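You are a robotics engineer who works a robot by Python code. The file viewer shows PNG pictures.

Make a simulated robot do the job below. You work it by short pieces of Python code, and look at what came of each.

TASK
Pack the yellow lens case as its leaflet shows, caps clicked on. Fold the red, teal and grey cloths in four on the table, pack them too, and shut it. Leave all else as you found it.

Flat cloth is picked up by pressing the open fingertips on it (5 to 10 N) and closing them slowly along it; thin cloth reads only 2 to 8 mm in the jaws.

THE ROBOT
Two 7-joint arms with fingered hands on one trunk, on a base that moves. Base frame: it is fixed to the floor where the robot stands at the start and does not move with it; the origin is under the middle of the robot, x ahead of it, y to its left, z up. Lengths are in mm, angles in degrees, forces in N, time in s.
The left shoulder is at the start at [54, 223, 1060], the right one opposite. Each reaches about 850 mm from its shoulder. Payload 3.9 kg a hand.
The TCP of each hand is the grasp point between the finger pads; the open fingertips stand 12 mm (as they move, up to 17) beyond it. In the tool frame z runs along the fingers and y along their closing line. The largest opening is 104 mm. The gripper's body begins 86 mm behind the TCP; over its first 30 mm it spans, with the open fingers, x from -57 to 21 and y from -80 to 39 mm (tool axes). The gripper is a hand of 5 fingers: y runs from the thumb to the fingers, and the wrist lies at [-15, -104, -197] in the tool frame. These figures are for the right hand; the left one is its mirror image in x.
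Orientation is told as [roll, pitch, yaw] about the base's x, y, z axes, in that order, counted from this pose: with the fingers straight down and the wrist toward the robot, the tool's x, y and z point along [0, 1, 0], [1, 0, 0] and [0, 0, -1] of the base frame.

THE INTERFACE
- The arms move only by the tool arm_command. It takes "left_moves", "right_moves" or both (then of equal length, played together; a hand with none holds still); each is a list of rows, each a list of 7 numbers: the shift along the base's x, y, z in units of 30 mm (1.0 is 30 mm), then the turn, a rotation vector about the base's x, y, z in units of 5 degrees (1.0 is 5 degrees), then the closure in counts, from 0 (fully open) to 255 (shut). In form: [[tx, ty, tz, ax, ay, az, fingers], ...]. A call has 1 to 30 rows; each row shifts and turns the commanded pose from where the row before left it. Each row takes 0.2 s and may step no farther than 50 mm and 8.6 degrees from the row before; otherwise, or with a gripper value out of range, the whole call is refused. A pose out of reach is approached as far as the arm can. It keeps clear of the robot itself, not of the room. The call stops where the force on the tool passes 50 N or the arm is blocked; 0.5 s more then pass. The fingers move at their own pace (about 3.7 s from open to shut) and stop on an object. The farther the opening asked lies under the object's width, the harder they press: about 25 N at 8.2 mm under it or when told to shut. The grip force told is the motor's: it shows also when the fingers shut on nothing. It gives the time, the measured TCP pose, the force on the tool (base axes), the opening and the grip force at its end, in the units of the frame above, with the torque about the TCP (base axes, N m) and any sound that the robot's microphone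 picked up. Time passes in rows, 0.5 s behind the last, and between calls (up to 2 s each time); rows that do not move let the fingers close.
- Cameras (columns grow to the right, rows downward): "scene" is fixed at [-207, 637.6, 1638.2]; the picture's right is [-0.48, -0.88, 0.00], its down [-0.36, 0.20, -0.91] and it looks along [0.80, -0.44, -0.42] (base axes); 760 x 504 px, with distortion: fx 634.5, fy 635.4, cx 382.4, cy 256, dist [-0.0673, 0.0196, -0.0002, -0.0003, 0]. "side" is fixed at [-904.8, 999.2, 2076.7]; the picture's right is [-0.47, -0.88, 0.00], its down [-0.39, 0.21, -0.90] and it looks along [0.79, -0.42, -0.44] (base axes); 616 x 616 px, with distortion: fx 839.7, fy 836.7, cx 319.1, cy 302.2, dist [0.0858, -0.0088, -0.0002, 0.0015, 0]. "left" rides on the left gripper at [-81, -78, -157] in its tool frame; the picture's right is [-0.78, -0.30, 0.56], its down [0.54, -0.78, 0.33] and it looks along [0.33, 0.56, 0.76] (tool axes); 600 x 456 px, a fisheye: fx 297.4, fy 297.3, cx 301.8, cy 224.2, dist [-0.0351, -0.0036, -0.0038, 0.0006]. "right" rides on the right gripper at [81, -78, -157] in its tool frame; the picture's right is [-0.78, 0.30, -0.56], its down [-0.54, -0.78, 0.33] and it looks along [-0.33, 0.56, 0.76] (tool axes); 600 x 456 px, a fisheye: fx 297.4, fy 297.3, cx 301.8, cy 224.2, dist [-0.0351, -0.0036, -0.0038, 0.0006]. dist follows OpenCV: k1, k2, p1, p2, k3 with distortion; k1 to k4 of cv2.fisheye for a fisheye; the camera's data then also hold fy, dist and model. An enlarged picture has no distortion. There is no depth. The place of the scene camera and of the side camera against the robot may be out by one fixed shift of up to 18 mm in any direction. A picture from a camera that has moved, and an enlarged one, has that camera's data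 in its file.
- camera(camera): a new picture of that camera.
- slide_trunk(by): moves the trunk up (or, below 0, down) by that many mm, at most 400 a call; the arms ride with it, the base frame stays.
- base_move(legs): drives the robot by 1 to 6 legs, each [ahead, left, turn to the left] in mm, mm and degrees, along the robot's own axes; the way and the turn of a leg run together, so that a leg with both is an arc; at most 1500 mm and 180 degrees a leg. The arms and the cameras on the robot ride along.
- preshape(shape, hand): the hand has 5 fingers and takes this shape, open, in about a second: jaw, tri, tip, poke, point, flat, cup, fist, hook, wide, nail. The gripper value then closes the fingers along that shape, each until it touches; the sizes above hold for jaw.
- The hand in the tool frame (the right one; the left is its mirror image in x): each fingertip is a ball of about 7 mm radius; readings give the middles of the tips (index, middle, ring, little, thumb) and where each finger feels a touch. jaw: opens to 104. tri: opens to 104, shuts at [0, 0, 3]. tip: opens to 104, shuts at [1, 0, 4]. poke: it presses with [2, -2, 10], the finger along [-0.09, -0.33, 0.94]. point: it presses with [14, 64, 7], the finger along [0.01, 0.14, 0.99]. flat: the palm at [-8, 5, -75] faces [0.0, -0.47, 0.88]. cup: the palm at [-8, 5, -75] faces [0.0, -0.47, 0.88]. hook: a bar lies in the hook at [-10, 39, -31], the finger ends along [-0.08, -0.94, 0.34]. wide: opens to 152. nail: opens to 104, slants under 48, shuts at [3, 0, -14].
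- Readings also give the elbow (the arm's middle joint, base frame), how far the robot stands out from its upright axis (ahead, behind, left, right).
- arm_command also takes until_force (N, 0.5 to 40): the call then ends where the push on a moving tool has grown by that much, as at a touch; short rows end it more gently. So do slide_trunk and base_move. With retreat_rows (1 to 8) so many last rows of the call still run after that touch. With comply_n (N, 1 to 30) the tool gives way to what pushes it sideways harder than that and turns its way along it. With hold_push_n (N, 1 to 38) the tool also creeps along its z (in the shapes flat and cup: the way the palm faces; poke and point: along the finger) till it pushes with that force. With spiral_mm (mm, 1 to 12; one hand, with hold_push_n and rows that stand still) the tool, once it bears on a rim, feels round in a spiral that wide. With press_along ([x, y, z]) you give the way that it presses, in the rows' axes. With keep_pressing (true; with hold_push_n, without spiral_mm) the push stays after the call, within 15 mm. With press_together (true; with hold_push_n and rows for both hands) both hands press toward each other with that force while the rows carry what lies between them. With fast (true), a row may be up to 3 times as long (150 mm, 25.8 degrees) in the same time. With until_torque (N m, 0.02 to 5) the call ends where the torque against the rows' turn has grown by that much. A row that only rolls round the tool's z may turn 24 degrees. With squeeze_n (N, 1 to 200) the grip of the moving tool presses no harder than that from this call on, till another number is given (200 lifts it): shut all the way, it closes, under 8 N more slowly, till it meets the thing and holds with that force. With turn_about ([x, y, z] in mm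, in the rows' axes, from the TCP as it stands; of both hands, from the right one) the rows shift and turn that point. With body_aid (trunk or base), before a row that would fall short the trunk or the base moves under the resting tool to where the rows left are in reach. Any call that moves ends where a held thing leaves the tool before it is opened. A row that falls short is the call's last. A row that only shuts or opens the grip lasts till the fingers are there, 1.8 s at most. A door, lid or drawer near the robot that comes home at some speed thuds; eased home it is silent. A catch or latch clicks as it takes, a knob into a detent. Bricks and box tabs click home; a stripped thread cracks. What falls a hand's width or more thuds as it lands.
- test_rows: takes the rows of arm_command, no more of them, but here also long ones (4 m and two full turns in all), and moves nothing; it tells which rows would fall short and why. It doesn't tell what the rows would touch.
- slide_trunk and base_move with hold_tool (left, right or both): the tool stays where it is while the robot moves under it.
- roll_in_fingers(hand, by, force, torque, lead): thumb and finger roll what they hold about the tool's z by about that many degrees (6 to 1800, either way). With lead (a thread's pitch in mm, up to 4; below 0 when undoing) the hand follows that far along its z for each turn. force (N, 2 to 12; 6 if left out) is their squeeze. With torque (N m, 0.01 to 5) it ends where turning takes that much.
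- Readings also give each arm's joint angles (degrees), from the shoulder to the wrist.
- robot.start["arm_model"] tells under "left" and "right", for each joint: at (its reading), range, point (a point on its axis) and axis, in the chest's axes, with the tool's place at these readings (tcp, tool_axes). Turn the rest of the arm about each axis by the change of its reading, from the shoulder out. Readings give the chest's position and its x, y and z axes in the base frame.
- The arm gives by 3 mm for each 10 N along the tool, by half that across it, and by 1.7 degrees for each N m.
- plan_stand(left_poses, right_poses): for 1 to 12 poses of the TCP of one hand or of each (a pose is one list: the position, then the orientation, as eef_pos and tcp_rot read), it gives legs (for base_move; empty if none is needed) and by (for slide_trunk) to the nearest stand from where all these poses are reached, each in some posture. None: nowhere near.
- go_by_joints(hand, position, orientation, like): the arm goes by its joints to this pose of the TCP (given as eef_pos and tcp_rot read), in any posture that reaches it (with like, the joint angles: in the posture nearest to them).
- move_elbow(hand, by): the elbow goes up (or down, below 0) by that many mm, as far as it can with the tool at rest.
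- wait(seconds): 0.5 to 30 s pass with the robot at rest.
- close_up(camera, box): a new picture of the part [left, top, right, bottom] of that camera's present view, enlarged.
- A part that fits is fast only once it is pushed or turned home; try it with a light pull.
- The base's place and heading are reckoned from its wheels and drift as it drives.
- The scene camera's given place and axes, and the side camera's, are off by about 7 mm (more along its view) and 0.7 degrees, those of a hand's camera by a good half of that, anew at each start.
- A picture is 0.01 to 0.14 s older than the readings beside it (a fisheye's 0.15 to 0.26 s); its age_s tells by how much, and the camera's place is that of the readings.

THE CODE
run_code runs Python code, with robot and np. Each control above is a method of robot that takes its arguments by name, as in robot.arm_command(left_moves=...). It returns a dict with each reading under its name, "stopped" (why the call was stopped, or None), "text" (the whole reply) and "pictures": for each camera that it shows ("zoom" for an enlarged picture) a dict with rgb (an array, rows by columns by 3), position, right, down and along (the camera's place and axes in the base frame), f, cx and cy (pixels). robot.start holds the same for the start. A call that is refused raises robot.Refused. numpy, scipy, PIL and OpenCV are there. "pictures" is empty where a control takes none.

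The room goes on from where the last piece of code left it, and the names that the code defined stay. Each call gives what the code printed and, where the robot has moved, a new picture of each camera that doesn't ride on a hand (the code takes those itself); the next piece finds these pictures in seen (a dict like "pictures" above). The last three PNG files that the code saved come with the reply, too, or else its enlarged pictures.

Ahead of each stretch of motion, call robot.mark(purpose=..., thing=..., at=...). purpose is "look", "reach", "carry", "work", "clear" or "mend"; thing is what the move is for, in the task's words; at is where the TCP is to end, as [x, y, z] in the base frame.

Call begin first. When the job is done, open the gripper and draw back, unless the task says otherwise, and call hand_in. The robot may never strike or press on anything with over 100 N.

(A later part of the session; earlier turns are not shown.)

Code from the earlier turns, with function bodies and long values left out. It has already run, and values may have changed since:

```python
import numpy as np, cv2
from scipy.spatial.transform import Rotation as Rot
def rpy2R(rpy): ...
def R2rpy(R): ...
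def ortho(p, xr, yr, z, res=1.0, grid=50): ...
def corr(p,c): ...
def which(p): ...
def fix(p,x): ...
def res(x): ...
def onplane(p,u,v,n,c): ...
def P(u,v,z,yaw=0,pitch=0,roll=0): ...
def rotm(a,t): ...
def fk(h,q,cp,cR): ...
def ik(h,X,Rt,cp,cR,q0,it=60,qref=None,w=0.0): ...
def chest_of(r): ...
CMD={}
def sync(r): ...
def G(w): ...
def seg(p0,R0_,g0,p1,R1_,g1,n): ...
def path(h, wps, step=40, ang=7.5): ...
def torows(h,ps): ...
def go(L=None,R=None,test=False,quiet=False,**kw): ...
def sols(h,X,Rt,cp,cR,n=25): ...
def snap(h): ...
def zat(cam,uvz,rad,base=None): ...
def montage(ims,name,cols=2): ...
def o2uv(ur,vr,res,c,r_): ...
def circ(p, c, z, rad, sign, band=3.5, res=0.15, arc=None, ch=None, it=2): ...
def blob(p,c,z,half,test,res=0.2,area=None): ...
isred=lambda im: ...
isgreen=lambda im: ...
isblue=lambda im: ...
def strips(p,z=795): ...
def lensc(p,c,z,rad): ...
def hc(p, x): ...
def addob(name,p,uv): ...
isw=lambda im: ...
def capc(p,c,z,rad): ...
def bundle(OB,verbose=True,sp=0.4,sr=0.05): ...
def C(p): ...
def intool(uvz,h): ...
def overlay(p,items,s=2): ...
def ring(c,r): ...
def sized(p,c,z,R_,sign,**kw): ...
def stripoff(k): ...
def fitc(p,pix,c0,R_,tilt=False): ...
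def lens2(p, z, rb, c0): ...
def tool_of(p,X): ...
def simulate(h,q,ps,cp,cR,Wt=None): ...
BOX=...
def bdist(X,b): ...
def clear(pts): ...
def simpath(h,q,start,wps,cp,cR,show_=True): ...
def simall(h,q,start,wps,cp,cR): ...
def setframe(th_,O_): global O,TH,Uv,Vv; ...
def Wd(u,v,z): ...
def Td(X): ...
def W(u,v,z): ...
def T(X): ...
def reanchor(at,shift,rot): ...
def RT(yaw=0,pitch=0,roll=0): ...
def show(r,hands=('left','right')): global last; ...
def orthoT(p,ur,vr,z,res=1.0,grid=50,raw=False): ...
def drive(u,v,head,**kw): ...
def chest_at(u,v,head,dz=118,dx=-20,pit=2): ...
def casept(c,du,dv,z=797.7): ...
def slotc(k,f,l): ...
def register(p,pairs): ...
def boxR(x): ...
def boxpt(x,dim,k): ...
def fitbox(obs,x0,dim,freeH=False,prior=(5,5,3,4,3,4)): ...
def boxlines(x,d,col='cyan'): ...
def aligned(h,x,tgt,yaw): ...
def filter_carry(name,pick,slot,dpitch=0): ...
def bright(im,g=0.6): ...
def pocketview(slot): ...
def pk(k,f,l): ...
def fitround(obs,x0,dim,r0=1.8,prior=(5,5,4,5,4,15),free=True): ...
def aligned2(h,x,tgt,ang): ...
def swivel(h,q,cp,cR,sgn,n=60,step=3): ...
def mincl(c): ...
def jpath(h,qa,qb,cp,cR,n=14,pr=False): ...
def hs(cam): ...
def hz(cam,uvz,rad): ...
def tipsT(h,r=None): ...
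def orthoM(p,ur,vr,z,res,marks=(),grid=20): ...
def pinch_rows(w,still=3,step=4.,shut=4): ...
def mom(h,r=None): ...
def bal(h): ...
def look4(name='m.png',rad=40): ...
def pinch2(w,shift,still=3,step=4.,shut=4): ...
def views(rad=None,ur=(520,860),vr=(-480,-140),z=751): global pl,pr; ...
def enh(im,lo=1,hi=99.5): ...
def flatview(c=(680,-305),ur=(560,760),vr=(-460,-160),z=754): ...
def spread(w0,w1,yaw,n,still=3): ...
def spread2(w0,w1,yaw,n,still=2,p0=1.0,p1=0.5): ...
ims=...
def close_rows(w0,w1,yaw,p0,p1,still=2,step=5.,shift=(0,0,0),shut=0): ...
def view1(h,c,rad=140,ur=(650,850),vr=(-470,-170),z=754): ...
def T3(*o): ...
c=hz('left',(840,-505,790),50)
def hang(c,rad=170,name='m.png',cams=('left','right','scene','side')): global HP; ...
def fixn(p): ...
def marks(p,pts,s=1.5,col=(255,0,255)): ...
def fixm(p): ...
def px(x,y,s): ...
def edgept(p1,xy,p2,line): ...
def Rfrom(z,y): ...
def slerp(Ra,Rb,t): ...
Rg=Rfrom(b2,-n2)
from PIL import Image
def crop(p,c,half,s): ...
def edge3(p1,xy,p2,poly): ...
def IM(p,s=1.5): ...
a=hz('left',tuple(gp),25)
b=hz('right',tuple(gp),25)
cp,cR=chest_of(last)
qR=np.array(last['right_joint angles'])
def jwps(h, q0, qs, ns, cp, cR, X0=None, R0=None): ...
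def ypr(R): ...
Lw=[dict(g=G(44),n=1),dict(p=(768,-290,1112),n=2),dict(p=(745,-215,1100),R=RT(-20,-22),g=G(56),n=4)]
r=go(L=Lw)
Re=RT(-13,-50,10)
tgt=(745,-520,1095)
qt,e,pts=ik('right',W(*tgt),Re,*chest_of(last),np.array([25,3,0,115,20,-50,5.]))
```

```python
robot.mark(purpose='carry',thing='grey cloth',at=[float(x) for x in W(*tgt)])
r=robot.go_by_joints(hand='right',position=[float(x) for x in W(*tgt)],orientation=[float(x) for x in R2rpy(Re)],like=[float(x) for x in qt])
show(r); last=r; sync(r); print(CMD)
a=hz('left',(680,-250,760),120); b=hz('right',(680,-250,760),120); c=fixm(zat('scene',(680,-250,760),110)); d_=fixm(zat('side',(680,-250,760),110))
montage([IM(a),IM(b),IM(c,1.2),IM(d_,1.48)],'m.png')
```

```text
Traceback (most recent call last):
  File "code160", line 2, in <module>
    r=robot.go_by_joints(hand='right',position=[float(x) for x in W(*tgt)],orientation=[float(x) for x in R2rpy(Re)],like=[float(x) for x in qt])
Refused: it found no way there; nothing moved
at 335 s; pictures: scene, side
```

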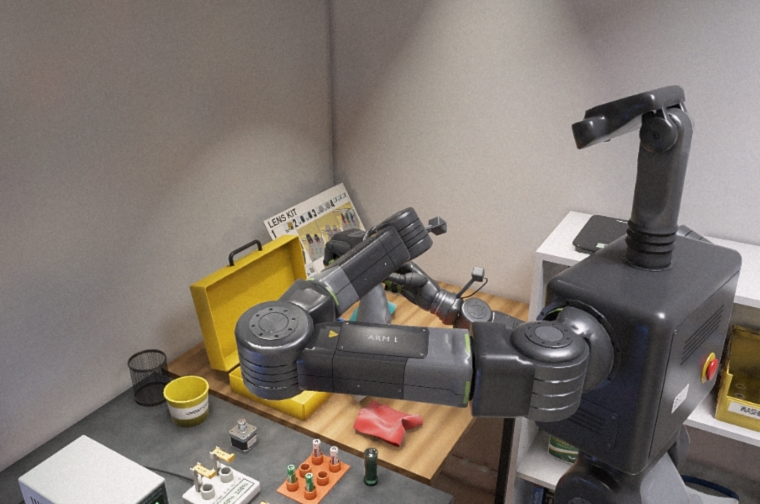

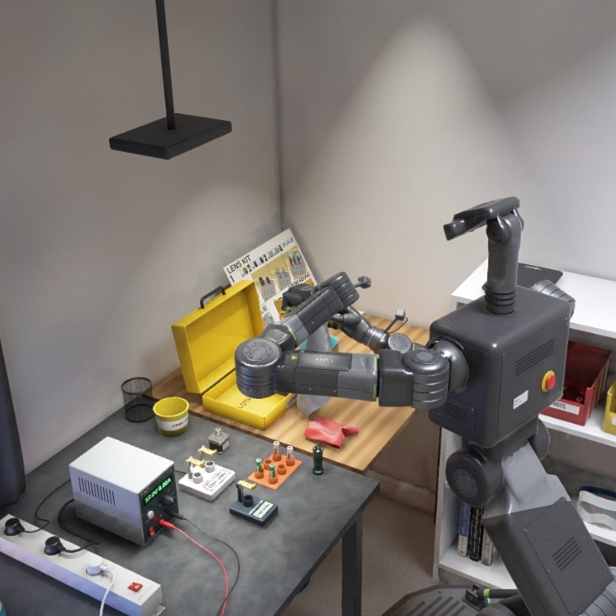

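```python
cp,cR=chest_of(last); qR=np.array(last['right_joint angles'])
def jl(h,q0,qs,ns):
    cp,cR=chest_of(last)
    o=jwps(h,q0,qs,ns,cp,cR)
    X0,R0,_,_=fk(h,q0,cp,cR)
    dX=CMD[h]['p']-X0; dR=CMD[h]['R']@R0.T
    n=len(o)
    return [dict(p=tuple(T(X+dX*(1-(i+1)/n))),R=slerp(dR@R_,R_,(i+1)/n),n=1) for i,(X,R_,q) in enumerate(o)]
Rw=jl('right',qR,[qt],[16])
r=go(R=Rw,test=True)
print(r.keys() if isinstance(r,dict) else r)
for qm in ([22,12,-27,103,70,-25,21],[22,10,-25,103,60,-30,18]):
  o=jwps('right',qR,[qm,qt],[6,10],cp,cR)
  print([tuple(np.round(T(x[0])).astype(int)) for x in o])
  s=simulate('right',qR,[(X,R_,255) for X,R_,q in o],cp,cR)
  for x in s[::2]+[s[-1]]: print('   sim',np.round(x[0]),np.round(T(x[1][3])),clear(x[1])['shelf'])
```

```text
16 rows: every row is in reach
right fingertips at the last pose, as now bent (base frame): [[910.0, -51.0, 1095.0], [920.0, -64.0, 1093.0], [877.0, -109.0, 1131.0], [878.0, -122.0, 1132.0], [911.0, -60.0, 1089.0]]
dict_keys(['stopped', 'text', 'every row is in reach', 'right fingertips at the last pose, as now bent (base frame)', 'pictures'])
[(np.int64(759), np.int64(-336), np.int64(1053)), (np.int64(754), np.int64(-320), np.int64(1051)), (np.int64(748), np.int64(-305), np.int64(1047)), (np.int64(742), np.int64(-292), np.int64(1041)), (np.int64(737), np.int64(-282), np.int64(1033)), (np.int64(731), np.int64(-274), np.int64(1023)), (np.int64(735), np.int64(-286), np.int64(1032)), (np.int64(740), np.int64(-300), np.int64(1040)), (np.int64(746), np.int64(-318), np.int64(1047)), (np.int64(751), np.int64(-339), np.int64(1054)), (np.int64(755), np.int64(-363), np.int64(1061)), (np.int64(758), np.int64(-390), np.int64(1068)), (np.int64(760), np.int64(-420), np.int64(1075)), (np.int64(758), np.int64(-452), np.int64(1082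)), (np.int64(753), np.int64(-485), np.int64(1089)), (np.int64(745), np.int64(-520), np.int64(1095))]
   sim [ 22.  15. -32. 100.  88.   5.  21.] [ 296. -518.  887.] 61
   sim [ 21.  12. -28. 101.  79.  -9.  21.] [ 297. -505.  884.] 74
   sim [ 23.  14. -29. 102.  73. -17.  23.] [ 302. -517.  889.] 62
   sim [ 25.  16. -29. 105.  63. -24.  25.] [ 310. -530.  897.] 49
   sim [ 27.  17. -26. 108.  50. -29.  25.] [ 316. -539.  903.] 40
   sim [ 28.  18. -22. 112.  38. -35.  25.] [ 320. -547.  909.] 32
   sim [ 29.  19. -18. 115.  27. -42.  25.] [ 322. -556.  914.] 23
   sim [ 30.  21. -14. 118.  16. -50.  25.] [ 321. -567.  920.] 12
   sim [ 30.  22. -13. 120.  11. -55.  25.] [ 319. -573.  923.] 6
[(np.int64(759), np.int64(-334), np.int64(1053)), (np.int64(755), np.int64(-316), np.int64(1049)), (np.int64(750), np.int64(-301), np.int64(1042)), (np.int64(747), np.int64(-290), np.int64(1032)), (np.int64(743), np.int64(-282), np.int64(1020)), (np.int64(740), np.int64(-278), np.int64(1005)), (np.int64(745), np.int64(-294), np.int64(1015)), (np.int64(750), np.int64(-311), np.int64(1024)), (np.int64(755), np.int64(-331), np.int64(1033)), (np.int64(758), np.int64(-353), np.int64(1042)), (np.int64(761), np.int64(-377), np.int64(1051)), (np.int64(762), np.int64(-403), np.int64(1060)), (np.int64(762), np.int64(-430), np.int64(1069)), (np.int64(759), np.int64(-459), np.int64(1078)), (np.int64(753), np.int64(-489), np.int64(1087)), (np.int64(745), np.int64(-520), np.int64(1095))]
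   sim [ 22.  15. -32. 100.  87.   5.  20.] [ 297. -519.  888.] 60
   sim [ 21.  11. -27. 101.  75. -12.  18.] [ 298. -498.  882.] 81
   sim [ 22.  12. -27. 102.  64. -22.  21.] [ 305. -507.  887.] 72
   sim [ 24.  13. -27. 105.  54. -29.  22.] [ 312. -518.  894.] 61
   sim [ 26.  15. -23. 108.  44. -34.  22.] [ 318. -528.  900.] 51
   sim [ 27.  16. -20. 112.  34. -39.  22.] [ 322. -538.  905.] 41
   sim [ 29.  18. -17. 115.  24. -45.  23.] [ 323. -548.  911.] 31
   sim [ 29.  19. -13. 119.  16. -51.  23.] [ 323. -559.  916.] 20
   sim [ 30.  20. -11. 120.  11. -55.  23.] [ 321. -565.  919.] 14
at 335 s; pictures: scene, side
```

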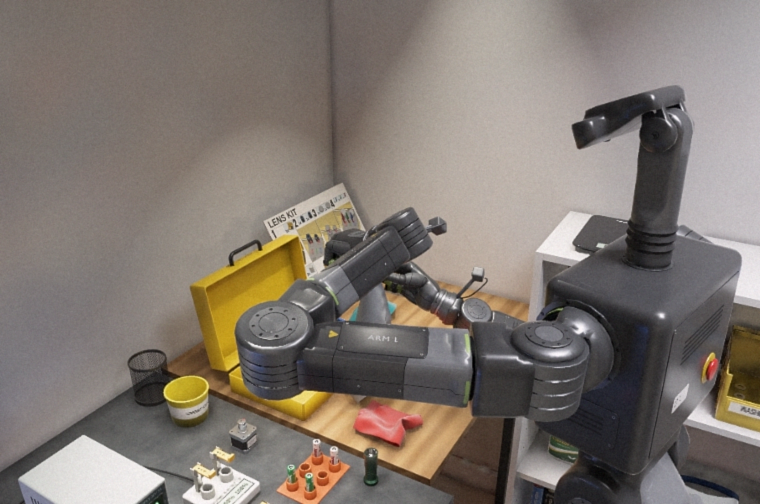

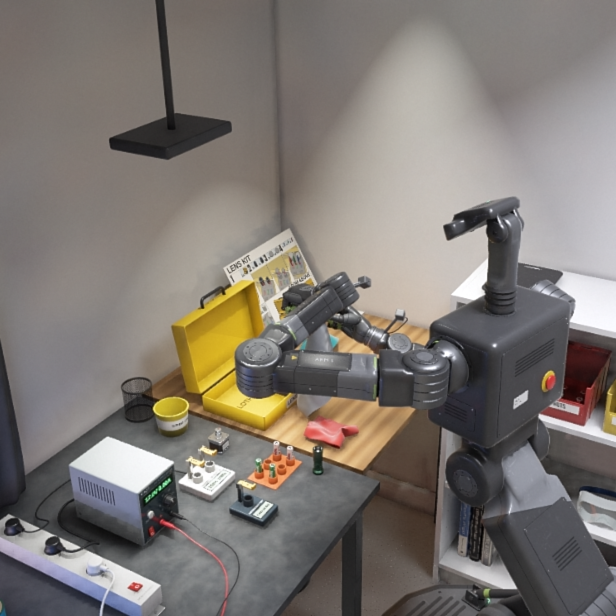

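```python
s=simulate('right',qR,[(W(*w['p']),w['R'],255) for w in Rw],cp,cR)
for x in s[::3]+[s[-1]]: print('   sim',np.round(x[0]),np.round(T(x[1][3])),clear(x[1])['shelf'])
r=go(R=Rw[:6])
q=np.array(last['right_joint angles']); el=T(np.array(last['right_elbow']))
if q[5]<-5 and el[1]>-550:
    Rw2=jl('right',q,[qt],[10])
    r=go(R=Rw2)
```

```text
sim [ 22.  14. -31. 100.  86.   7.  20.] [ 298. -519.  889.] 60
   sim [ 21.   9. -21. 104.  73. -11.  12.] [ 305. -490.  883.] 89
   sim [ 23.   8. -17. 108.  57. -22.  12.] [ 316. -493.  887.] 86
   sim [ 25.   9. -13. 112.  41. -33.  12.] [ 324. -500.  893.] 79
   sim [ 27.  10.  -9. 116.  26. -44.  12.] [ 330. -510.  899.] 69
   sim [ 28.  12.  -6. 120.  13. -57.  13.] [ 332. -524.  905.] 55
   sim [ 28.  12.  -6. 120.  13. -57.  13.] [ 332. -524.  905.] 55
t 338.0 stopped: stopped in row 6 (right hand): the arm was blocked (upper arm on something outside); the c
R UVz [ 754.  -339.5 1096.4] ypr [-36. -40.  86.] F [ 0.3 -0.1  0.6] w 0.0 gf 19.8 elb [ 329. -620.  961.] q [ 39.  32. -49. 107. 120.  16. -20.]
  > the right upper arm leant on something, up to 51 N
  > hardest press of base, trunk or arm so far: 45 N
  > stops so far: 1
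at 338 s; hardest press of base, trunk or arm so far: 45 N; pictures: scene, side
```

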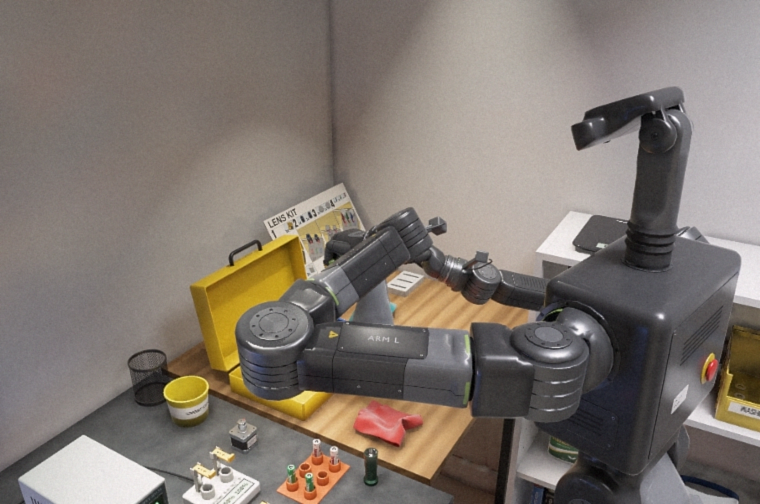

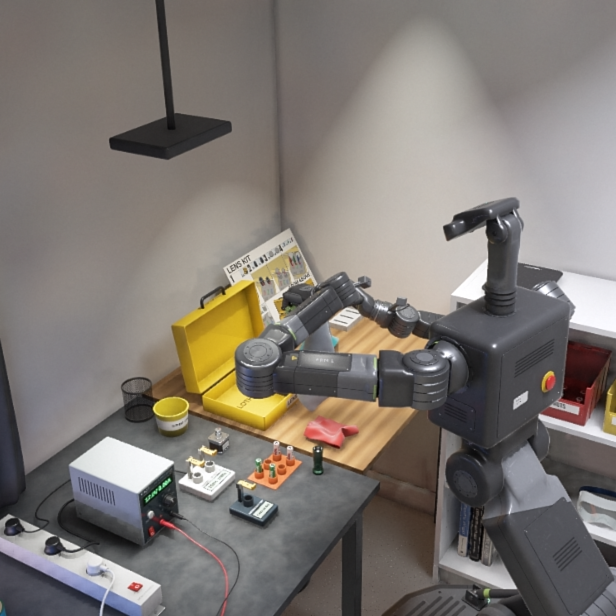

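```python
print(last['text'])
sync(last)
cp,cR=chest_of(last); qR=np.array(last['right_joint angles'])
for sg in (1,-1):
    o=swivel('right',qR,cp,cR,sg,n=30,step=4)
    print(type(o),len(o))
    for x in o[::2]:
        q=x if np.ndim(x)==1 and len(x)==7 else x[0]
        pts=fk('right',q,cp,cR)[2]
        print(sg,np.round(q),np.round(T(pts[3])),clear(pts)['shelf'])
s0=robot.start['pictures']
n1=robot.camera(camera='scene')['pictures']['scene']; n2_=robot.camera(camera='side')['pictures']['side']
ims=[Image.fromarray(p['rgb']).crop(bx).resize((800,900),Image.LANCZOS) for p,bx in [(s0['scene'],(500,190,760,490)),(n1,(500,190,760,490)),(s0['side'],(400,240,616,590)),(n2_,(400,240,616,590))]]
montage(ims,'m.png')
```

```text
time: 338.0
left_eef_pos: [751.2, 199.2, 1098.8]
left_tcp_rot: [0.2, -22.0, 11.7]
left_ft_force: [-0.2, 0.6, -0.3]
left_moment: [-0.03, -0.05, -0.07]
left_grip_width: 54.6
left_grip_force: 0.1
left_shape: tri
left_fingertips: [[-8.4, 34.5, 4.3], [8.9, 35.3, 4.1], [25.5, -6.3, -55.3], [37.0, -7.5, -62.0], [-0.6, -35.2, 3.3]]
left_joint angles: [93.6, 43.9, -79.0, 125.6, 40.8, -84.1, 75.4]
left_elbow: [438.0, 441.0, 1193.0]
right_eef_pos: [824.1, 98.7, 1096.4]
right_tcp_rot: [86.0, -40.0, -4.1]
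right_ft_force: [0.3, 0.1, 0.6]
right_moment: [-0.07, 0.07, 0.0]
right_grip_width: 0.0
right_grip_force: 19.8
right_shape: tri
right_fingertips: [[7.9, 1.4, 2.4], [-9.2, 3.0, 4.4], [-25.1, -3.5, -66.4], [-36.8, -4.2, -72.1], [0.1, -5.6, 3.5]]
right_joint angles: [38.7, 32.3, -48.9, 107.0, 119.5, 15.6, -20.4]
right_elbow: [612.0, -364.0, 961.0]
right joints allow a turn about the tool's z of: [30.0, 0.0]
the right upper arm leant on something, up to 51 N
trunk travel left (down, up): [-297.0, 95.0]
robot x, y, heading: [308.3, -55.5, 16.8]
stands out: [570.0, 370.0, 500.0, 460.0]
chest position: [289.7, -59.8, 1182.3]
chest axes: [[0.956, 0.2912, -0.035], [-0.2914, 0.9566, -0.0001], [0.0334, 0.0103, 0.9994]]
hardest press of base, trunk or arm so far: 45 N
stops so far: 1
stopped in row 6 (right hand): the arm was blocked (upper arm on something outside); the commanded pose is now the measured one
<class 'list'> 30
Traceback (most recent call last):
  File "code163", line 8, in <module>
    q=x if np.ndim(x)==1 and len(x)==7 else x[0]
           ~~~~~~~^^^
ValueError: setting an array element with a sequence. The requested array has an inhomogeneous shape after 2 dimensions. The detected shape was (2, 7) + inhomogeneous part.
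at 338 s; hardest press of base, trunk or arm so far: 45 N; pictures: none, as the robot has not moved
```

```python
for sg in (1,-1):
    o=swivel('right',qR,cp,cR,sg,n=40,step=4)
    for x in o[::3]:
        q=x[0]
        pts=fk('right',q,cp,cR)[2]
        print(sg,np.round(q),np.round(T(pts[3])),clear(pts)['shelf'])
s0=robot.start['pictures']
n1=robot.camera(camera='scene')['pictures']['scene']; n2_=robot.camera(camera='side')['pictures']['side']
ims=[Image.fromarray(p['rgb']).crop(bx).resize((800,900),Image.LANCZOS) for p,bx in [(s0['scene'],(500,190,760,490)),(n1,(500,190,760,490)),(s0['side'],(400,240,616,590)),(n2_,(400,240,616,590))]]
montage(ims,'m.png')
print(BOX)
```

```text
1 [ 40.  33. -51. 107. 118.  17. -18.] [ 330. -626.  966.] -47
1 [ 44.  36. -57. 107. 115.  21. -11.] [ 337. -641.  985.] -62
1 [ 50.  38. -64. 107. 114.  26.  -6.] [ 345. -653. 1008.] -66
1 [ 56.  40. -72. 107. 113.  31.  -1.] [ 353. -664. 1031.] -66
1 [ 62.  41. -80. 107. 114.  36.   2.] [ 362. -671. 1055.] -57
1 [ 68.  42. -88. 107. 114.  41.   6.] [ 371. -676. 1079.] -33
1 [ 75.  42. -97. 107. 115.  45.   9.] [ 381. -677. 1103.] -9
1 [  81.   41. -105.  107.  117.   50.   12.] [ 391. -676. 1128.] 6
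1 [  88.   39. -113.  107.  119.   55.   15.] [ 402. -672. 1153.] 23
1 [  93.   37. -121.  107.  121.   60.   19.] [ 413. -664. 1178.] 41
1 [  99.   33. -129.  107.  123.   65.   22.] [ 424. -653. 1203.] 59
1 [ 104.   29. -136.  107.  126.   70.   26.] [ 435. -637. 1228.] 75
1 [ 108.   25. -143.  107.  129.   75.   30.] [ 447. -617. 1252.] 91
-1 [ 38.  31. -47. 107. 121.  14. -23.] [ 327. -617.  955.] -38
-1 [ 35.  29. -43. 107. 127.  12. -32.] [ 323. -605.  944.] -26
-1 [ 33.  28. -41. 107. 134.  10. -40.] [ 321. -596.  935.] -17
-1 [ 32.  26. -39. 107. 142.   8. -49.] [ 319. -589.  930.] -10
-1 [ 31.  25. -37. 107. 149.   8. -58.] [ 318. -583.  925.] -4
-1 [ 30.  24. -36. 107. 157.   7. -67.] [ 317. -578.  921.] 1
{'shelf': ((-600, 517), (-920, -645), (0, 1046)), 'scale': ((280, 445), (-860, -655), (1046, 1085)), 'wall': ((-1000, 2000), (-1500, -915), (0, 3000)), 'lid': ((1075, 1145), (-505, -165), (790, 1025)), 'table': ((479, 1250), (-920, 900), (0, 800))}
at 341 s; hardest press of base, trunk or arm so far: 45 N; pictures: m.png
```

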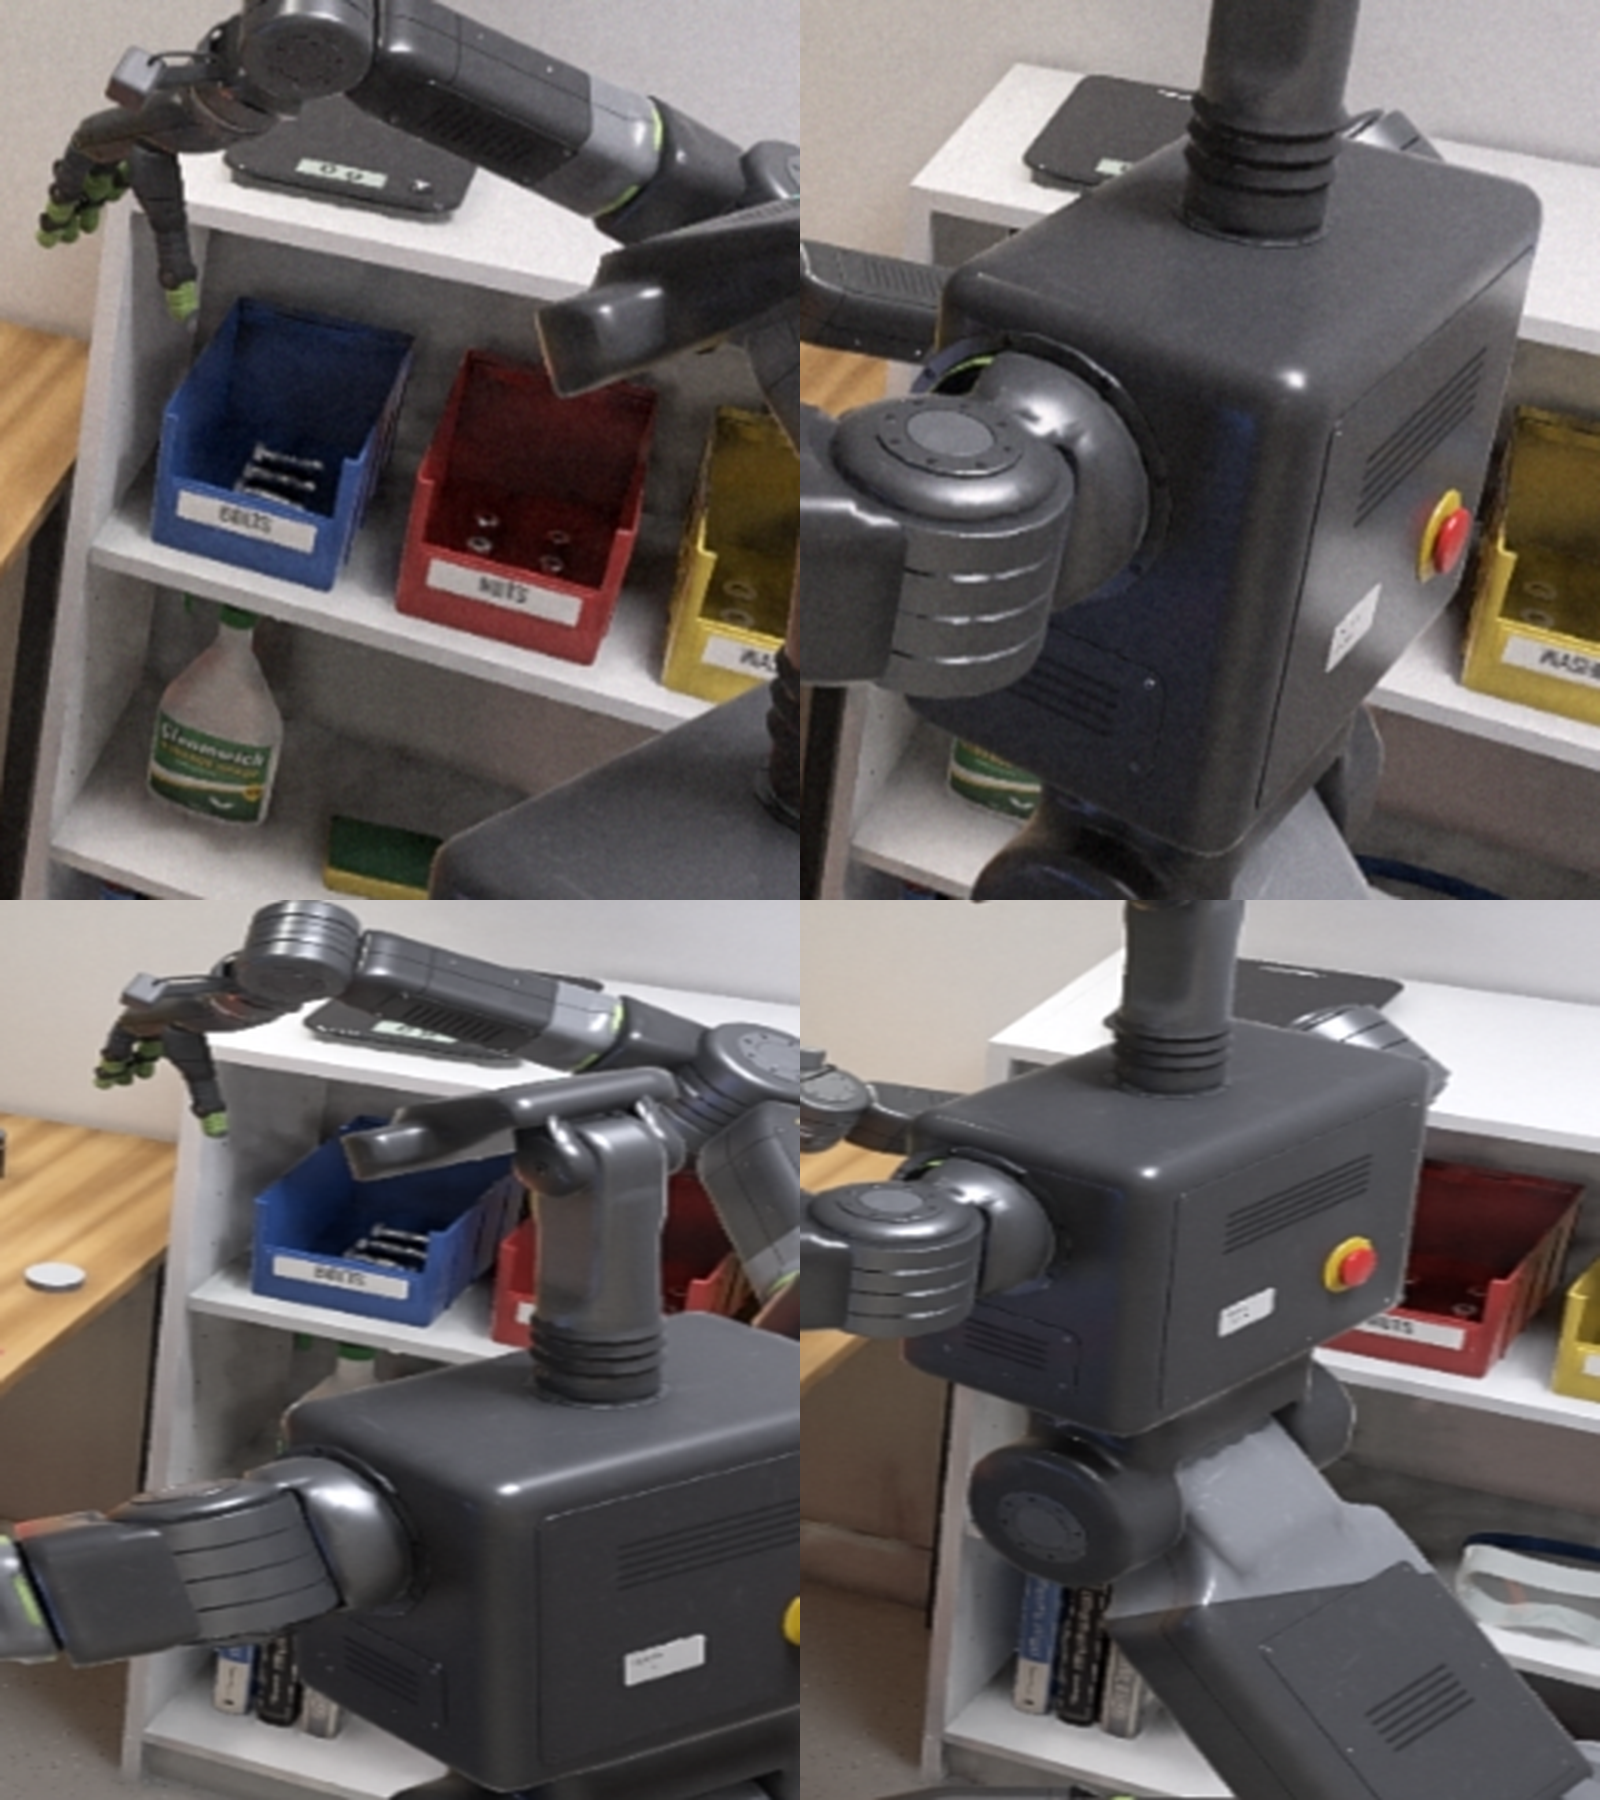

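```python
tgt=(750,-490,1095); Re=RT(-12,-50,10)
qt,e,pts=ik('right',W(*tgt),Re,cp,cR,np.array([30,18,-14,120,12,-55,22.]))
print(np.round(qt),e,T(pts[3]))
for t in np.linspace(0,1,9):
    q=qR*(1-t)+qt*t; X,R_,pts,_=fk('right',q,cp,cR)
    print(np.round(T(X)),ypr(R_),'cam',np.round(T(X+R_@np.array([81,-78,-157]))),'elb',np.round(T(pts[3])),clear(pts)['shelf'])
XL=np.array(last['left_eef_pos']);RL=rpy2R(last['left_tcp_rot']);print(T(XL+RL@np.array([-81,-78,-157])))
# conditioning of the arm along two-stage lines
def cond(h,q):
    X,R_,pts,axs=fk(h,q,cp,cR)
    J=np.array([np.r_[np.cross(a_,X-p_)/300,a_] for p_,a_ in zip(pts,axs)]).T
    return np.linalg.svd(J)[1][-1]
for j5 in (40,60,75,88,100,120,145): print(j5,[round(cond('right',np.array([30,22,-35,107,j5,j6,0.])),3) for j6 in (16,8,0,-8,-16,-30)])
```

```text
[ 30.  16. -14. 121.   8. -57.  23.] 0.0012449962628425803 [ 334.8 -545.9  912.8]
[ 752. -341. 1097.] [-36. -40.  86.] cam [ 567. -393. 1117.] elb [ 329. -622.  961.] -43
[ 731. -316. 1122.] [-29. -50.  84.] cam [ 550. -383. 1126.] elb [ 331. -613.  954.] -34
[ 716. -300. 1132.] [-20. -58.  75.] cam [ 538. -374. 1130.] elb [ 332. -604.  948.] -25
[ 711. -295. 1131.] [ -6. -63.  58.] cam [ 532. -368. 1132.] elb [ 334. -594.  941.] -15
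[ 717. -304. 1123.] [  7. -63.  40.] cam [ 533. -364. 1132.] elb [ 335. -585.  935.] -6
[ 729. -328. 1114.] [ 13. -60.  25.] cam [ 541. -364. 1133.] elb [ 335. -576.  929.] 3
[ 744. -368. 1105.] [ 11. -57.  16.] cam [ 553. -369. 1135.] elb [ 335. -566.  924.] 13
[ 753. -424. 1099.] [  2. -53.  11.] cam [ 569. -381. 1139.] elb [ 335. -556.  918.] 23
[ 750. -490. 1095.] [-12. -50.  10.] cam [ 585. -401. 1144.] elb [ 335. -546.  913.] 33
[ 594.1 -246.9 1214.9]
40 [np.float64(0.287), np.float64(0.264), np.float64(0.247), np.float64(0.237), np.float64(0.237), np.float64(0.262)]
60 [np.float64(0.2), np.float64(0.17), np.float64(0.149), np.float64(0.144), np.float64(0.156), np.float64(0.208)]
75 [np.float64(0.141), np.float64(0.101), np.float64(0.075), np.float64(0.079), np.float64(0.11), np.float64(0.187)]
88 [np.float64(0.105), np.float64(0.055), np.float64(0.01), np.float64(0.05), np.float64(0.101), np.float64(0.19)]
100 [np.float64(0.101), np.float64(0.062), np.float64(0.05), np.float64(0.081), np.float64(0.126), np.float64(0.211)]
120 [np.float64(0.156), np.float64(0.144), np.float64(0.151), np.float64(0.173), np.float64(0.205), np.float64(0.273)]
145 [np.float64(0.258), np.float64(0.262), np.float64(0.275), np.float64(0.295), np.float64(0.321), np.float64(0.368)]
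at 341 s; hardest press of base, trunk or arm so far: 45 N; pictures: none, as the robot has not moved
```

```python
robot.mark(purpose='mend',thing='grey cloth',at=[float(x) for x in W(*tgt)])
r=go(L=[dict(p=(700,-105,1050),R=RT(-20,-15),g=G(62),n=5)])
try:
    r=robot.go_by_joints(hand='right',position=[float(x) for x in W(*tgt)],orientation=[float(x) for x in R2rpy(Re)],like=[float(x) for x in qt])
    show(r); last=r; sync(r)
except robot.Refused as e: print('refused',e)
```

```text
t 343.1 stopped: 
L UVz [ 700.5 -105.  1050.1] ypr [-20.1 -15.3   0.1] F [ 0.4  0.2 -0.1] w 60.2 gf 0.1 elb [ 529.  259. 1174.] q [ 88.  67. -77. 139.  47. -77.  70.]
  > hardest press of base, trunk or arm so far: 45 N
  > stops so far: 1
refused it found no way there; nothing moved
at 343 s; hardest press of base, trunk or arm so far: 45 N; pictures: scene, side
```

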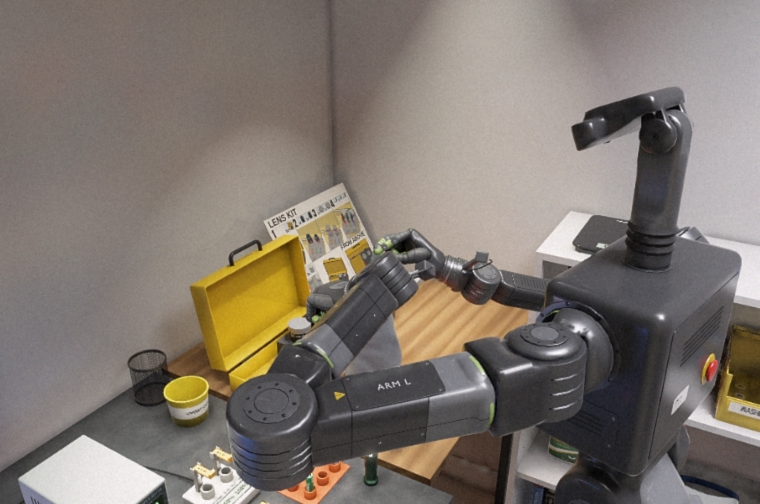

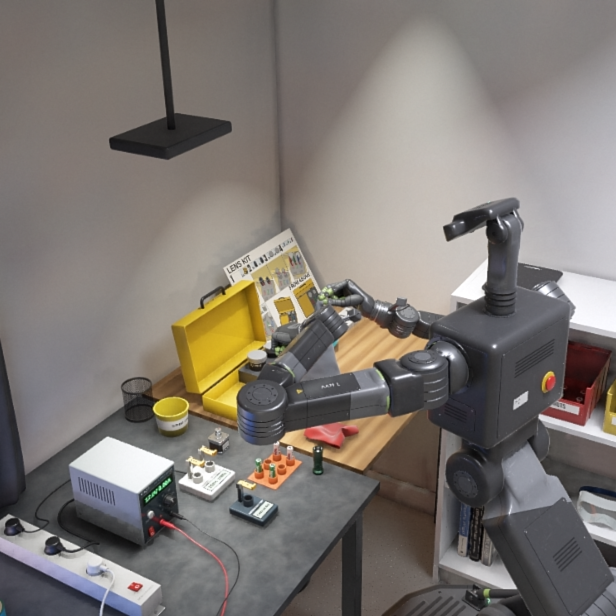

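```python
r=robot.move_elbow(hand='right',by=-28); show(r); last=r; sync(r)
cp,cR=chest_of(last); qR=np.array(last['right_joint angles'])
def trial(qs,ns):
    w=jl('right',qR,qs,ns)
    s=simulate('right',qR,[(W(*x['p']),x['R'],255) for x in w],cp,cR)
    for i,(x,y) in enumerate(zip(s,w)):
        if i%2==1 or i==len(s)-1: print(np.round(y['p']),ypr(y['R']),'q',np.round(x[0]),np.round(T(x[1][3])),clear(x[1])['shelf'],round(cond('right',x[0]),2))
    return w
w=trial([qR+np.array([-2,-6,16,3,-10,-36,10]),qt],[7,14])
```

```text
t 344.0 stopped: 
L UVz [ 700.5 -105.1 1050.1] ypr [-20.1 -15.3   0. ] F [ 0.   0.4 -0.2] w 60.2 gf 0.1 elb [ 528.  260. 1179.] q [ 89.  67. -79. 139.  47. -77.  71.]
R UVz [ 753.5 -338.1 1096.7] ypr [-36.  -40.1  86. ] F [ 0.2 -0.1  0.4] w 0.0 gf 19.9 elb [ 322. -598.  939.] q [ 34.  28. -42. 107. 131.  10. -37.]
  > hardest press of base, trunk or arm so far: 45 N
  > stops so far: 1
[ 733. -323. 1127.] [-31. -44.  89.] q [ 33.  26. -37. 107. 130.  -0. -36.] [ 325. -589.  934.] -10 0.2
[ 709. -312. 1150.] [-25. -49.  90.] q [ 33.  25. -34. 108. 131. -10. -36.] [ 327. -587.  934.] -8 0.23
[ 683. -304. 1165.] [-17. -53.  89.] q [ 34.  26. -32. 109. 132. -18. -36.] [ 329. -591.  938.] -12 0.27
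[ 671. -298. 1161.] [ -7. -57.  79.] q [ 37.  29. -34. 110. 131. -20. -36.] [ 330. -608.  951.] -29 0.26
[ 678. -296. 1141.] [  4. -58.  61.] q [ 42.  36. -42. 112. 124. -15. -33.] [ 331. -640.  982.] -61 0.2
[ 691. -305. 1120.] [ 12. -57.  45.] q [ 56.  45. -59. 114. 118.  -2. -26.] [ 335. -680. 1046.] -66 0.11
[ 710. -326. 1102.] [ 14. -54.  32.] q [ 81.  50. -90. 115. 131.  15. -32.] [ 346. -705. 1140.] 28 0.15
[ 729. -360. 1090.] [ 12. -51.  22.] q [  95.   50. -106.  117.  147.   26.  -45.] [ 349. -706. 1190.] 66 0.23
[ 744. -406. 1086.] [  5. -49.  15.] q [ 103.   50. -114.  118.  160.   38.  -55.] [ 347. -705. 1217.] 83 0.3
[ 750. -460. 1090.] [ -6. -49.  11.] q [ 114.   47. -127.  120.  163.   52.  -54.] [ 348. -697. 1258.] 104 0.36
[ 749. -489. 1096.] [-12. -50.  10.] q [ 117.   47. -130.  121.  163.   59.  -54.] [ 346. -695. 1269.] 109 0.39
at 344 s; hardest press of base, trunk or arm so far: 45 N; pictures: scene, side
```

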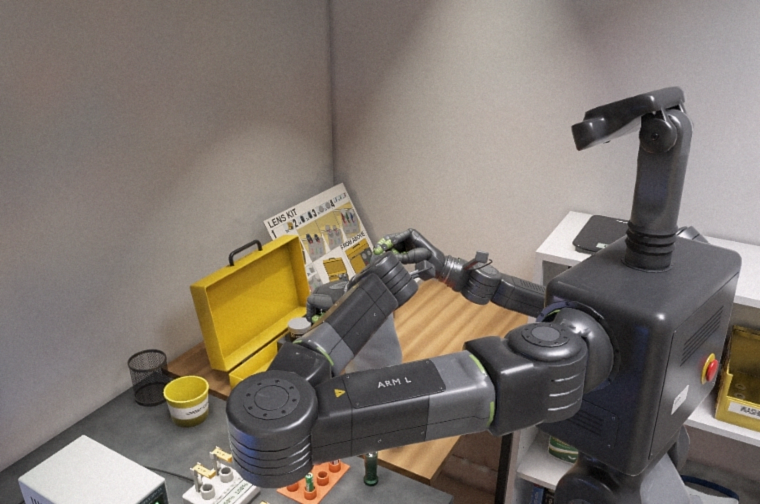

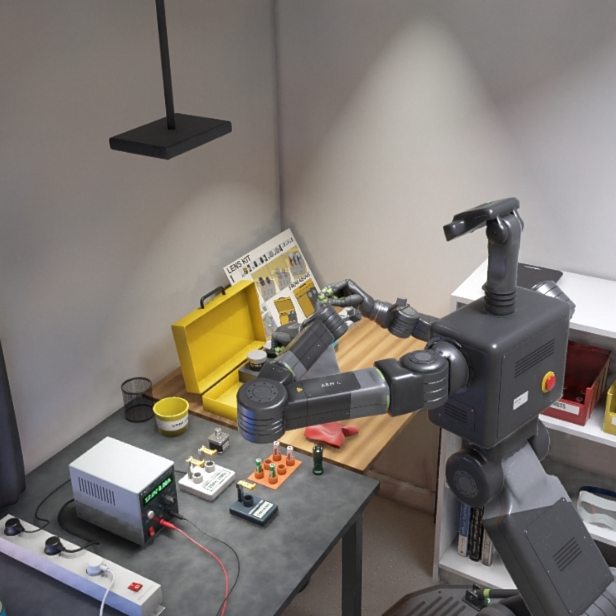

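```python
q0=np.array([32.7,15.8,-23.9,97.2,8.6,-69.9,22.0]); X0=np.array([921.9,-28.9,880.7]); R0=rpy2R([-0.4,-14.9,21.8])
Rmid=np.array([[-0.3,0.9,0.2],[0.5,0,0.9],[0.8,0.4,-0.5]]); Rmid=Rot.from_matrix(Rmid).as_matrix()
simpath('right',q0,(X0,R0),[('a',(715,-470,985),Rmid),('b',(720,-398,1037),Rg),('c',(729,-388,1042),Rg)],cp,cR)
print('real 16 22 -31 105 85 11 31 ; elb 255 -550 888')
w=trial([np.array([32,18,-18,108,131,-25,-37]),np.array([32,14,-6,108,110,-55,-30]),np.array([30,12,-4,112,60,-60,0]),np.array([30,10,-8,120,8,-57,15])],[6,6,8,8])
```

```text
a err 0.0 q [ 13.  14.  -1. 114.  43. -46.  31.] elb [ 252. -512.  872.] {'shelf': 36, 'scale': 70, 'wall': 306, 'lid': 370}
b err 0.2 q [  7.  -0.  -7. 106.  94. -17.   4.] elb [ 241. -427.  857.] {'shelf': 43, 'scale': 75, 'wall': 313, 'lid': 441}
c err 0.2 q [  8.  -0.  -9. 105.  92. -15.   6.] elb [ 250. -426.  858.] {'shelf': 129, 'scale': 179, 'wall': 398, 'lid': 432}
real 16 22 -31 105 85 11 31 ; elb 255 -550 888
[ 736. -334. 1147.] [-18. -22.  81.] q [ 33.  24. -34. 107. 130.  -2. -35.] [ 329. -582.  931.] -3 0.2
[ 711. -338. 1189.] [-13. -29.  84.] q [ 33.  21. -26. 107. 131. -13. -37.] [ 334. -567.  925.] 12 0.25
[ 682. -349. 1221.] [ -9. -37.  85.] q [ 33.  19. -19. 108. 134. -24. -40.] [ 338. -560.  923.] 19 0.31
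[ 666. -344. 1215.] [ -1. -41.  76.] q [ 34.  22. -19. 108. 134. -30. -42.] [ 337. -574.  931.] 5 0.33
[ 656. -343. 1200.] [  7. -43.  65.] q [ 35.  26. -20. 108. 132. -35. -43.] [ 333. -594.  942.] -15 0.34
[ 649. -346. 1179.] [ 16. -42.  54.] q [ 36.  30. -22. 108. 131. -39. -43.] [ 326. -616.  956.] -37 0.35
[ 669. -349. 1151.] [ 13. -35.  49.] q [ 39.  36. -28. 109. 123. -32. -35.] [ 318. -641.  976.] -62 0.29
[ 689. -359. 1126.] [  8. -29.  45.] q [ 44.  43. -37. 110. 114. -24. -24.] [ 312. -669. 1007.] -66 0.2
[ 709. -377. 1103.] [  2. -23.  42.] q [ 54.  50. -53. 111.  96. -13.  -0.] [ 308. -698. 1055.] -57 0.09
[ 725. -401. 1083.] [ -6. -18.  39.] q [ 50.  49. -47. 112.  61. -20.  33.] [ 305. -692. 1041.] -66 0.16
[ 740. -422. 1078.] [-13. -19.  33.] q [ 45.  45. -40. 114.  41. -31.  42.] [ 309. -676. 1015.] -66 0.25
[ 750. -448. 1080.] [-20. -22.  29.] q [ 42.  41. -35. 116.  27. -40.  47.] [ 313. -662.  999.] -66 0.32
[ 755. -476. 1090.] [-28. -26.  25.] q [ 41.  38. -32. 118.  14. -48.  49.] [ 317. -651.  987.] -66 0.37
[ 753. -504. 1106.] [-36. -31.  23.] q [ 40.  36. -31. 120.   2. -54.  51.] [ 321. -641.  978.] -62 0.4
at 344 s; hardest press of base, trunk or arm so far: 45 N; pictures: none, as the robot has not moved
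```

```python
def sim2(h,q,poses,cp,cR,Wt=None,j2min=14,bias=0.0,qn=None):
    q=np.array(q,float); out=[]; Wt=np.ones(7) if Wt is None else np.array(Wt,float)
    rng=np.array(robot.start['arm_model'][h]['range'])
    for X,Rt in poses:
        for k in range(12):
            p,R,pts,axs=fk(h,q,cp,cR)
            e=np.r_[(X-p)/300,Rot.from_matrix(Rt@R.T).as_rotvec()]
            J=np.array([np.r_[np.cross(a_,p-p_)/300,a_] for p_,a_ in zip(pts,axs)]).T
            Jw=J*Wt
            dq=np.degrees(Wt*(Jw.T@np.linalg.solve(Jw@Jw.T+1e-4*np.eye(6),e)))
            nv=np.linalg.svd(J)[2][-1]
            if nv[0]<0: nv=-nv
            if k==0 and bias: dq+=nv*bias
            if q[1]+dq[1]<j2min and abs(nv[1])>0.1: dq+=nv*np.clip((j2min-q[1]-dq[1])/nv[1],-3,3)
            m=np.abs(dq).max()
            if m>3: dq*=3/m
            q=np.clip(q+dq,rng[:,0]+1,rng[:,1]-1)
            if m<0.02: break
        out.append((q.copy(),T(pts[3]),np.linalg.norm(e)))
    return out
def trial2(qs,ns,pr=True):
    w=jl('right',qR,qs,ns); poses=[(W(*x['p']),x['R']) for x in w]
    res=[sim2('right',qR,poses,cp,cR,**kw) for kw in [dict(),dict(bias=0.7),dict(Wt=[.5,.5,.7,.7,1,1,1],bias=0.5),dict(j2min=20,bias=1.0)]]
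    if pr:
      for i,y in enumerate(w):
        if i%2==1 or i==len(w)-1: print(np.round(y['p']).astype(int),ypr(y['R']),'q',np.round(res[0][i][0]).astype(int),'elbV',[int(s[i][1][1]) for s in res],'j5',[int(s[i][0][4]) for s in res],round(cond('right',res[0][i][0]),2))
    return w
w=trial2([np.array([30,21,-36,105,105,28,-25]),np.array([26,20,-32,100,60,28,5]),np.array([28,18,-22,110,35,0,10]),np.array([30,17,-14,120,10,-55,22])],[5,6,6,9])
```

```text
[ 768 -365 1107] [-33. -18.  80.] q [ 30  22 -36 106 125  14 -39] elbV [-568, -569, -575, -570] j5 [124, 124, 122, 123] 0.17
[ 774 -394 1121] [-44. -20.  85.] q [ 26  14 -28 105 113  15 -38] elbV [-524, -530, -557, -555] j5 [113, 112, 110, 110] 0.13
[ 771 -414 1130] [-51. -23.  89.] q [ 25  14 -28 104  93  20 -22] elbV [-522, -522, -552, -556] j5 [93, 93, 96, 97] 0.12
[ 764 -419 1131] [-53. -29.  90.] q [ 27  18 -31 102  79  25  -9] elbV [-543, -544, -559, -568] j5 [79, 79, 83, 85] 0.18
[ 758 -418 1128] [-54. -35.  91.] q [ 28  22 -36 101  71  31  -2] elbV [-564, -566, -570, -585] j5 [71, 71, 73, 77] 0.23
[ 752 -407 1136] [-52. -41.  87.] q [ 30  25 -38 101  68  29  -1] elbV [-580, -584, -581, -601] j5 [67, 69, 68, 74] 0.23
[ 750 -396 1153] [-46. -47.  79.] q [ 32  26 -36 105  69  22  -8] elbV [-587, -594, -589, -613] j5 [68, 71, 69, 77] 0.19
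[ 749 -394 1166] [-41. -52.  69.] q [ 31  24 -30 108  72  10 -19] elbV [-576, -586, -585, -616] j5 [71, 76, 76, 85] 0.12
[ 754 -398 1162] [-34. -52.  56.] q [ 27  14 -18 111  54  -9 -13] elbV [-526, -520, -610, -634] j5 [53, 55, 118, 111] 0.18
[ 761 -406 1144] [-27. -48.  44.] q [ 28  14 -16 113  34 -20   3] elbV [-528, -528, -651, -671] j5 [34, 34, 142, 134] 0.28
[ 764 -425 1125] [-25. -42.  34.] q [ 28  14 -15 115  25 -32  10] elbV [-529, -529, -671, -691] j5 [24, 24, 159, 151] 0.33
[ 761 -452 1107] [-27. -36.  27.] q [ 29  14 -13 118  17 -44  14] elbV [-530, -530, -688, -704] j5 [17, 17, 163, 163] 0.37
[ 752 -485 1091] [-32. -30.  22.] q [ 29  14 -12 120  11 -56  18] elbV [-531, -531, -699, -714] j5 [10, 10, 163, 163] 0.4
at 344 s; hardest press of base, trunk or arm so far: 45 N; pictures: none, as the robot has not moved
```

```python
w=trial2([np.array([30,21,-36,104,105,26,-25]),np.array([25,19,-30,96,55,27,0]),np.array([24,18,-24,98,22,18,15]),np.array([30,17,-14,120,5,-55,22])],[4,6,4,14])
print()
w=trial2([np.array([28,21,-34,102,100,22,-25]),np.array([22,18,-24,94,35,22,5]),np.array([30,17,-14,120,0,-55,25])],[4,8,14])
```

```text
[ 772 -371 1106] [-35. -19.  81.] q [ 29  21 -34 105 123  14 -39] elbV [-559, -561, -570, -562] j5 [122, 122, 119, 122] 0.16
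[ 778 -405 1120] [-48. -21.  86.] q [ 26  14 -28 104 104  18 -31] elbV [-522, -522, -549, -555] j5 [103, 103, 104, 104] 0.11
[ 777 -421 1115] [-52. -28.  86.] q [ 26  16 -29 101  84  21 -16] elbV [-533, -534, -554, -562] j5 [83, 83, 87, 89] 0.15
[ 775 -430 1107] [-55. -35.  85.] q [ 28  20 -33  98  73  28  -9] elbV [-556, -557, -564, -577] j5 [73, 73, 75, 79] 0.21
[ 772 -434 1093] [-56. -42.  82.] q [ 29  24 -37  96  66  33  -6] elbV [-573, -576, -575, -592] j5 [65, 66, 66, 72] 0.25
[ 768 -424 1099] [-52. -51.  76.] q [ 31  27 -39  97  62  31  -8] elbV [-590, -594, -589, -610] j5 [61, 63, 61, 69] 0.25
[ 770 -423 1097] [-46. -58.  65.] q [ 32  29 -40  98  59  28 -13] elbV [-600, -607, -599, -622] j5 [59, 62, 58, 68] 0.24
[ 778 -424 1099] [-39. -55.  54.] q [ 30  26 -33 101  65  15 -22] elbV [-585, -594, -590, -617] j5 [64, 69, 67, 79] 0.17
[ 783 -428 1099] [-33. -52.  45.] q [ 24  14 -18 104  60  -6 -29] elbV [-523, -523, -516, -613] j5 [59, 59, 63, 105] 0.15
[ 784 -437 1099] [-30. -49.  38.] q [ 25  14 -16 107  27 -15   3] elbV [-525, -525, -525, -651] j5 [27, 27, 27, 129] 0.3
[ 783 -449 1098] [-29. -45.  32.] q [ 26  14 -15 110  18 -25  10] elbV [-527, -527, -527, -673] j5 [18, 18, 18, 144] 0.34
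[ 777 -465 1097] [-30. -41.  27.] q [ 27  14 -14 114  13 -35  14] elbV [-528, -528, -528, -687] j5 [12, 12, 12, 156] 0.37
[ 767 -483 1096] [-32. -36.  23.] q [ 28  14 -13 117   9 -45  16] elbV [-530, -530, -530, -700] j5 [9, 9, 9, 163] 0.39
[ 753 -502 1094] [-35. -32.  20.] q [ 29  14 -12 120   6 -55  18] elbV [-531, -531, -532, -710] j5 [5, 5, 5, 163] 0.41

[ 773 -375 1095] [-35. -20.  78.] q [ 28  21 -33 104 121  12 -40] elbV [-558, -559, -569, -560] j5 [120, 120, 117, 120] 0.15
[ 782 -412 1096] [-47. -24.  81.] q [ 24  14 -26 102  97  14 -29] elbV [-520, -520, -550, -553] j5 [97, 97, 99, 99] 0.08
[ 781 -428 1094] [-51. -31.  80.] q [ 25  18 -29 100  80  19 -16] elbV [-541, -541, -558, -565] j5 [80, 80, 84, 86] 0.14
[ 779 -440 1088] [-54. -38.  78.] q [ 27  22 -32  98  72  25 -12] elbV [-561, -563, -569, -581] j5 [72, 72, 74, 78] 0.2
[ 778 -448 1077] [-54. -45.  74.] q [ 28  25 -35  96  66  29 -12] elbV [-576, -580, -580, -596] j5 [66, 67, 67, 73] 0.23
[ 778 -453 1061] [-53. -52.  68.] q [ 28  27 -38  94  61  31 -13] elbV [-588, -594, -590, -608] j5 [61, 63, 61, 69] 0.25
[ 784 -440 1069] [-42. -52.  57.] q [ 28  26 -34  98  65  19 -20] elbV [-586, -593, -590, -611] j5 [65, 68, 67, 76] 0.19
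[ 787 -435 1074] [-34. -50.  47.] q [ 24  18 -21 101  69   0 -33] elbV [-541, -542, -546, -599] j5 [68, 76, 88, 94] 0.11
[ 788 -438 1078] [-30. -47.  38.] q [ 24  14 -16 105  34 -13  -4] elbV [-524, -524, -623, -642] j5 [34, 34, 131, 125] 0.27
[ 786 -449 1082] [-28. -44.  31.] q [ 26  14 -15 109  21 -23   7] elbV [-526, -526, -649, -670] j5 [21, 21, 149, 142] 0.33
[ 780 -467 1087] [-29. -40.  26.] q [ 27  14 -14 113  13 -34  13] elbV [-528, -528, -663, -686] j5 [13, 13, 161, 155] 0.37
[ 769 -490 1093] [-33. -37.  23.] q [ 28  14 -13 116   7 -44  17] elbV [-530, -530, -678, -698] j5 [6, 6, 163, 163] 0.39
[ 752 -517 1100] [-39. -33.  20.] q [ 29  14 -12 120   1 -55  21] elbV [-531, -531, -687, -707] j5 [0, 0, 163, 163] 0.41
at 344 s; hardest press of base, trunk or arm so far: 45 N; pictures: none, as the robot has not moved
```

```python
w=trial2([np.array([30,21,-36,104,105,26,-25]),np.array([25,19,-30,96,55,27,0])],[4,6],pr=False)
robot.mark(purpose='mend',thing='grey cloth',at=[float(x) for x in W(*w[6]['p'])])
r=go(R=w[:7])
for kw in [dict(),dict(bias=0.7),dict(Wt=[.5,.5,.7,.7,1,1,1],bias=0.5),dict(j2min=20,bias=1.0),dict(j2min=5)]:
    s=sim2('right',qR,[(W(*x['p']),x['R']) for x in w[:7]],cp,cR,**kw); print(kw,np.round(s[-1][0]),np.round(s[-1][1]))
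```

```text
t 346.9 stopped: 
R UVz [ 776.  -428.3 1111.5] ypr [-75.9 -52.  102.8] F [0.3 0.1 0.4] w 0.0 gf 20.1 elb [ 311. -536.  898.] q [ 25.  17. -28. 100.  74.  22. -10.]
  > hardest press of base, trunk or arm so far: 45 N
  > stops so far: 1
{} [ 27.  19. -31. 100.  78.  25. -12.] [ 312. -546.  903.]
{'bias': 0.7} [ 27.  19. -31. 100.  78.  25. -12.] [ 312. -547.  904.]
{'Wt': [0.5, 0.5, 0.7, 0.7, 1, 1, 1], 'bias': 0.5} [ 28.  21. -35. 100.  82.  28. -13.] [ 315. -560.  912.]
{'j2min': 20, 'bias': 1.0} [ 30.  23. -37. 100.  84.  30. -14.] [ 317. -570.  918.]
{'j2min': 5} [ 25.  16. -28. 100.  73.  21.  -9.] [ 310. -531.  896.]
at 347 s; hardest press of base, trunk or arm so far: 45 N; pictures: scene, side
```

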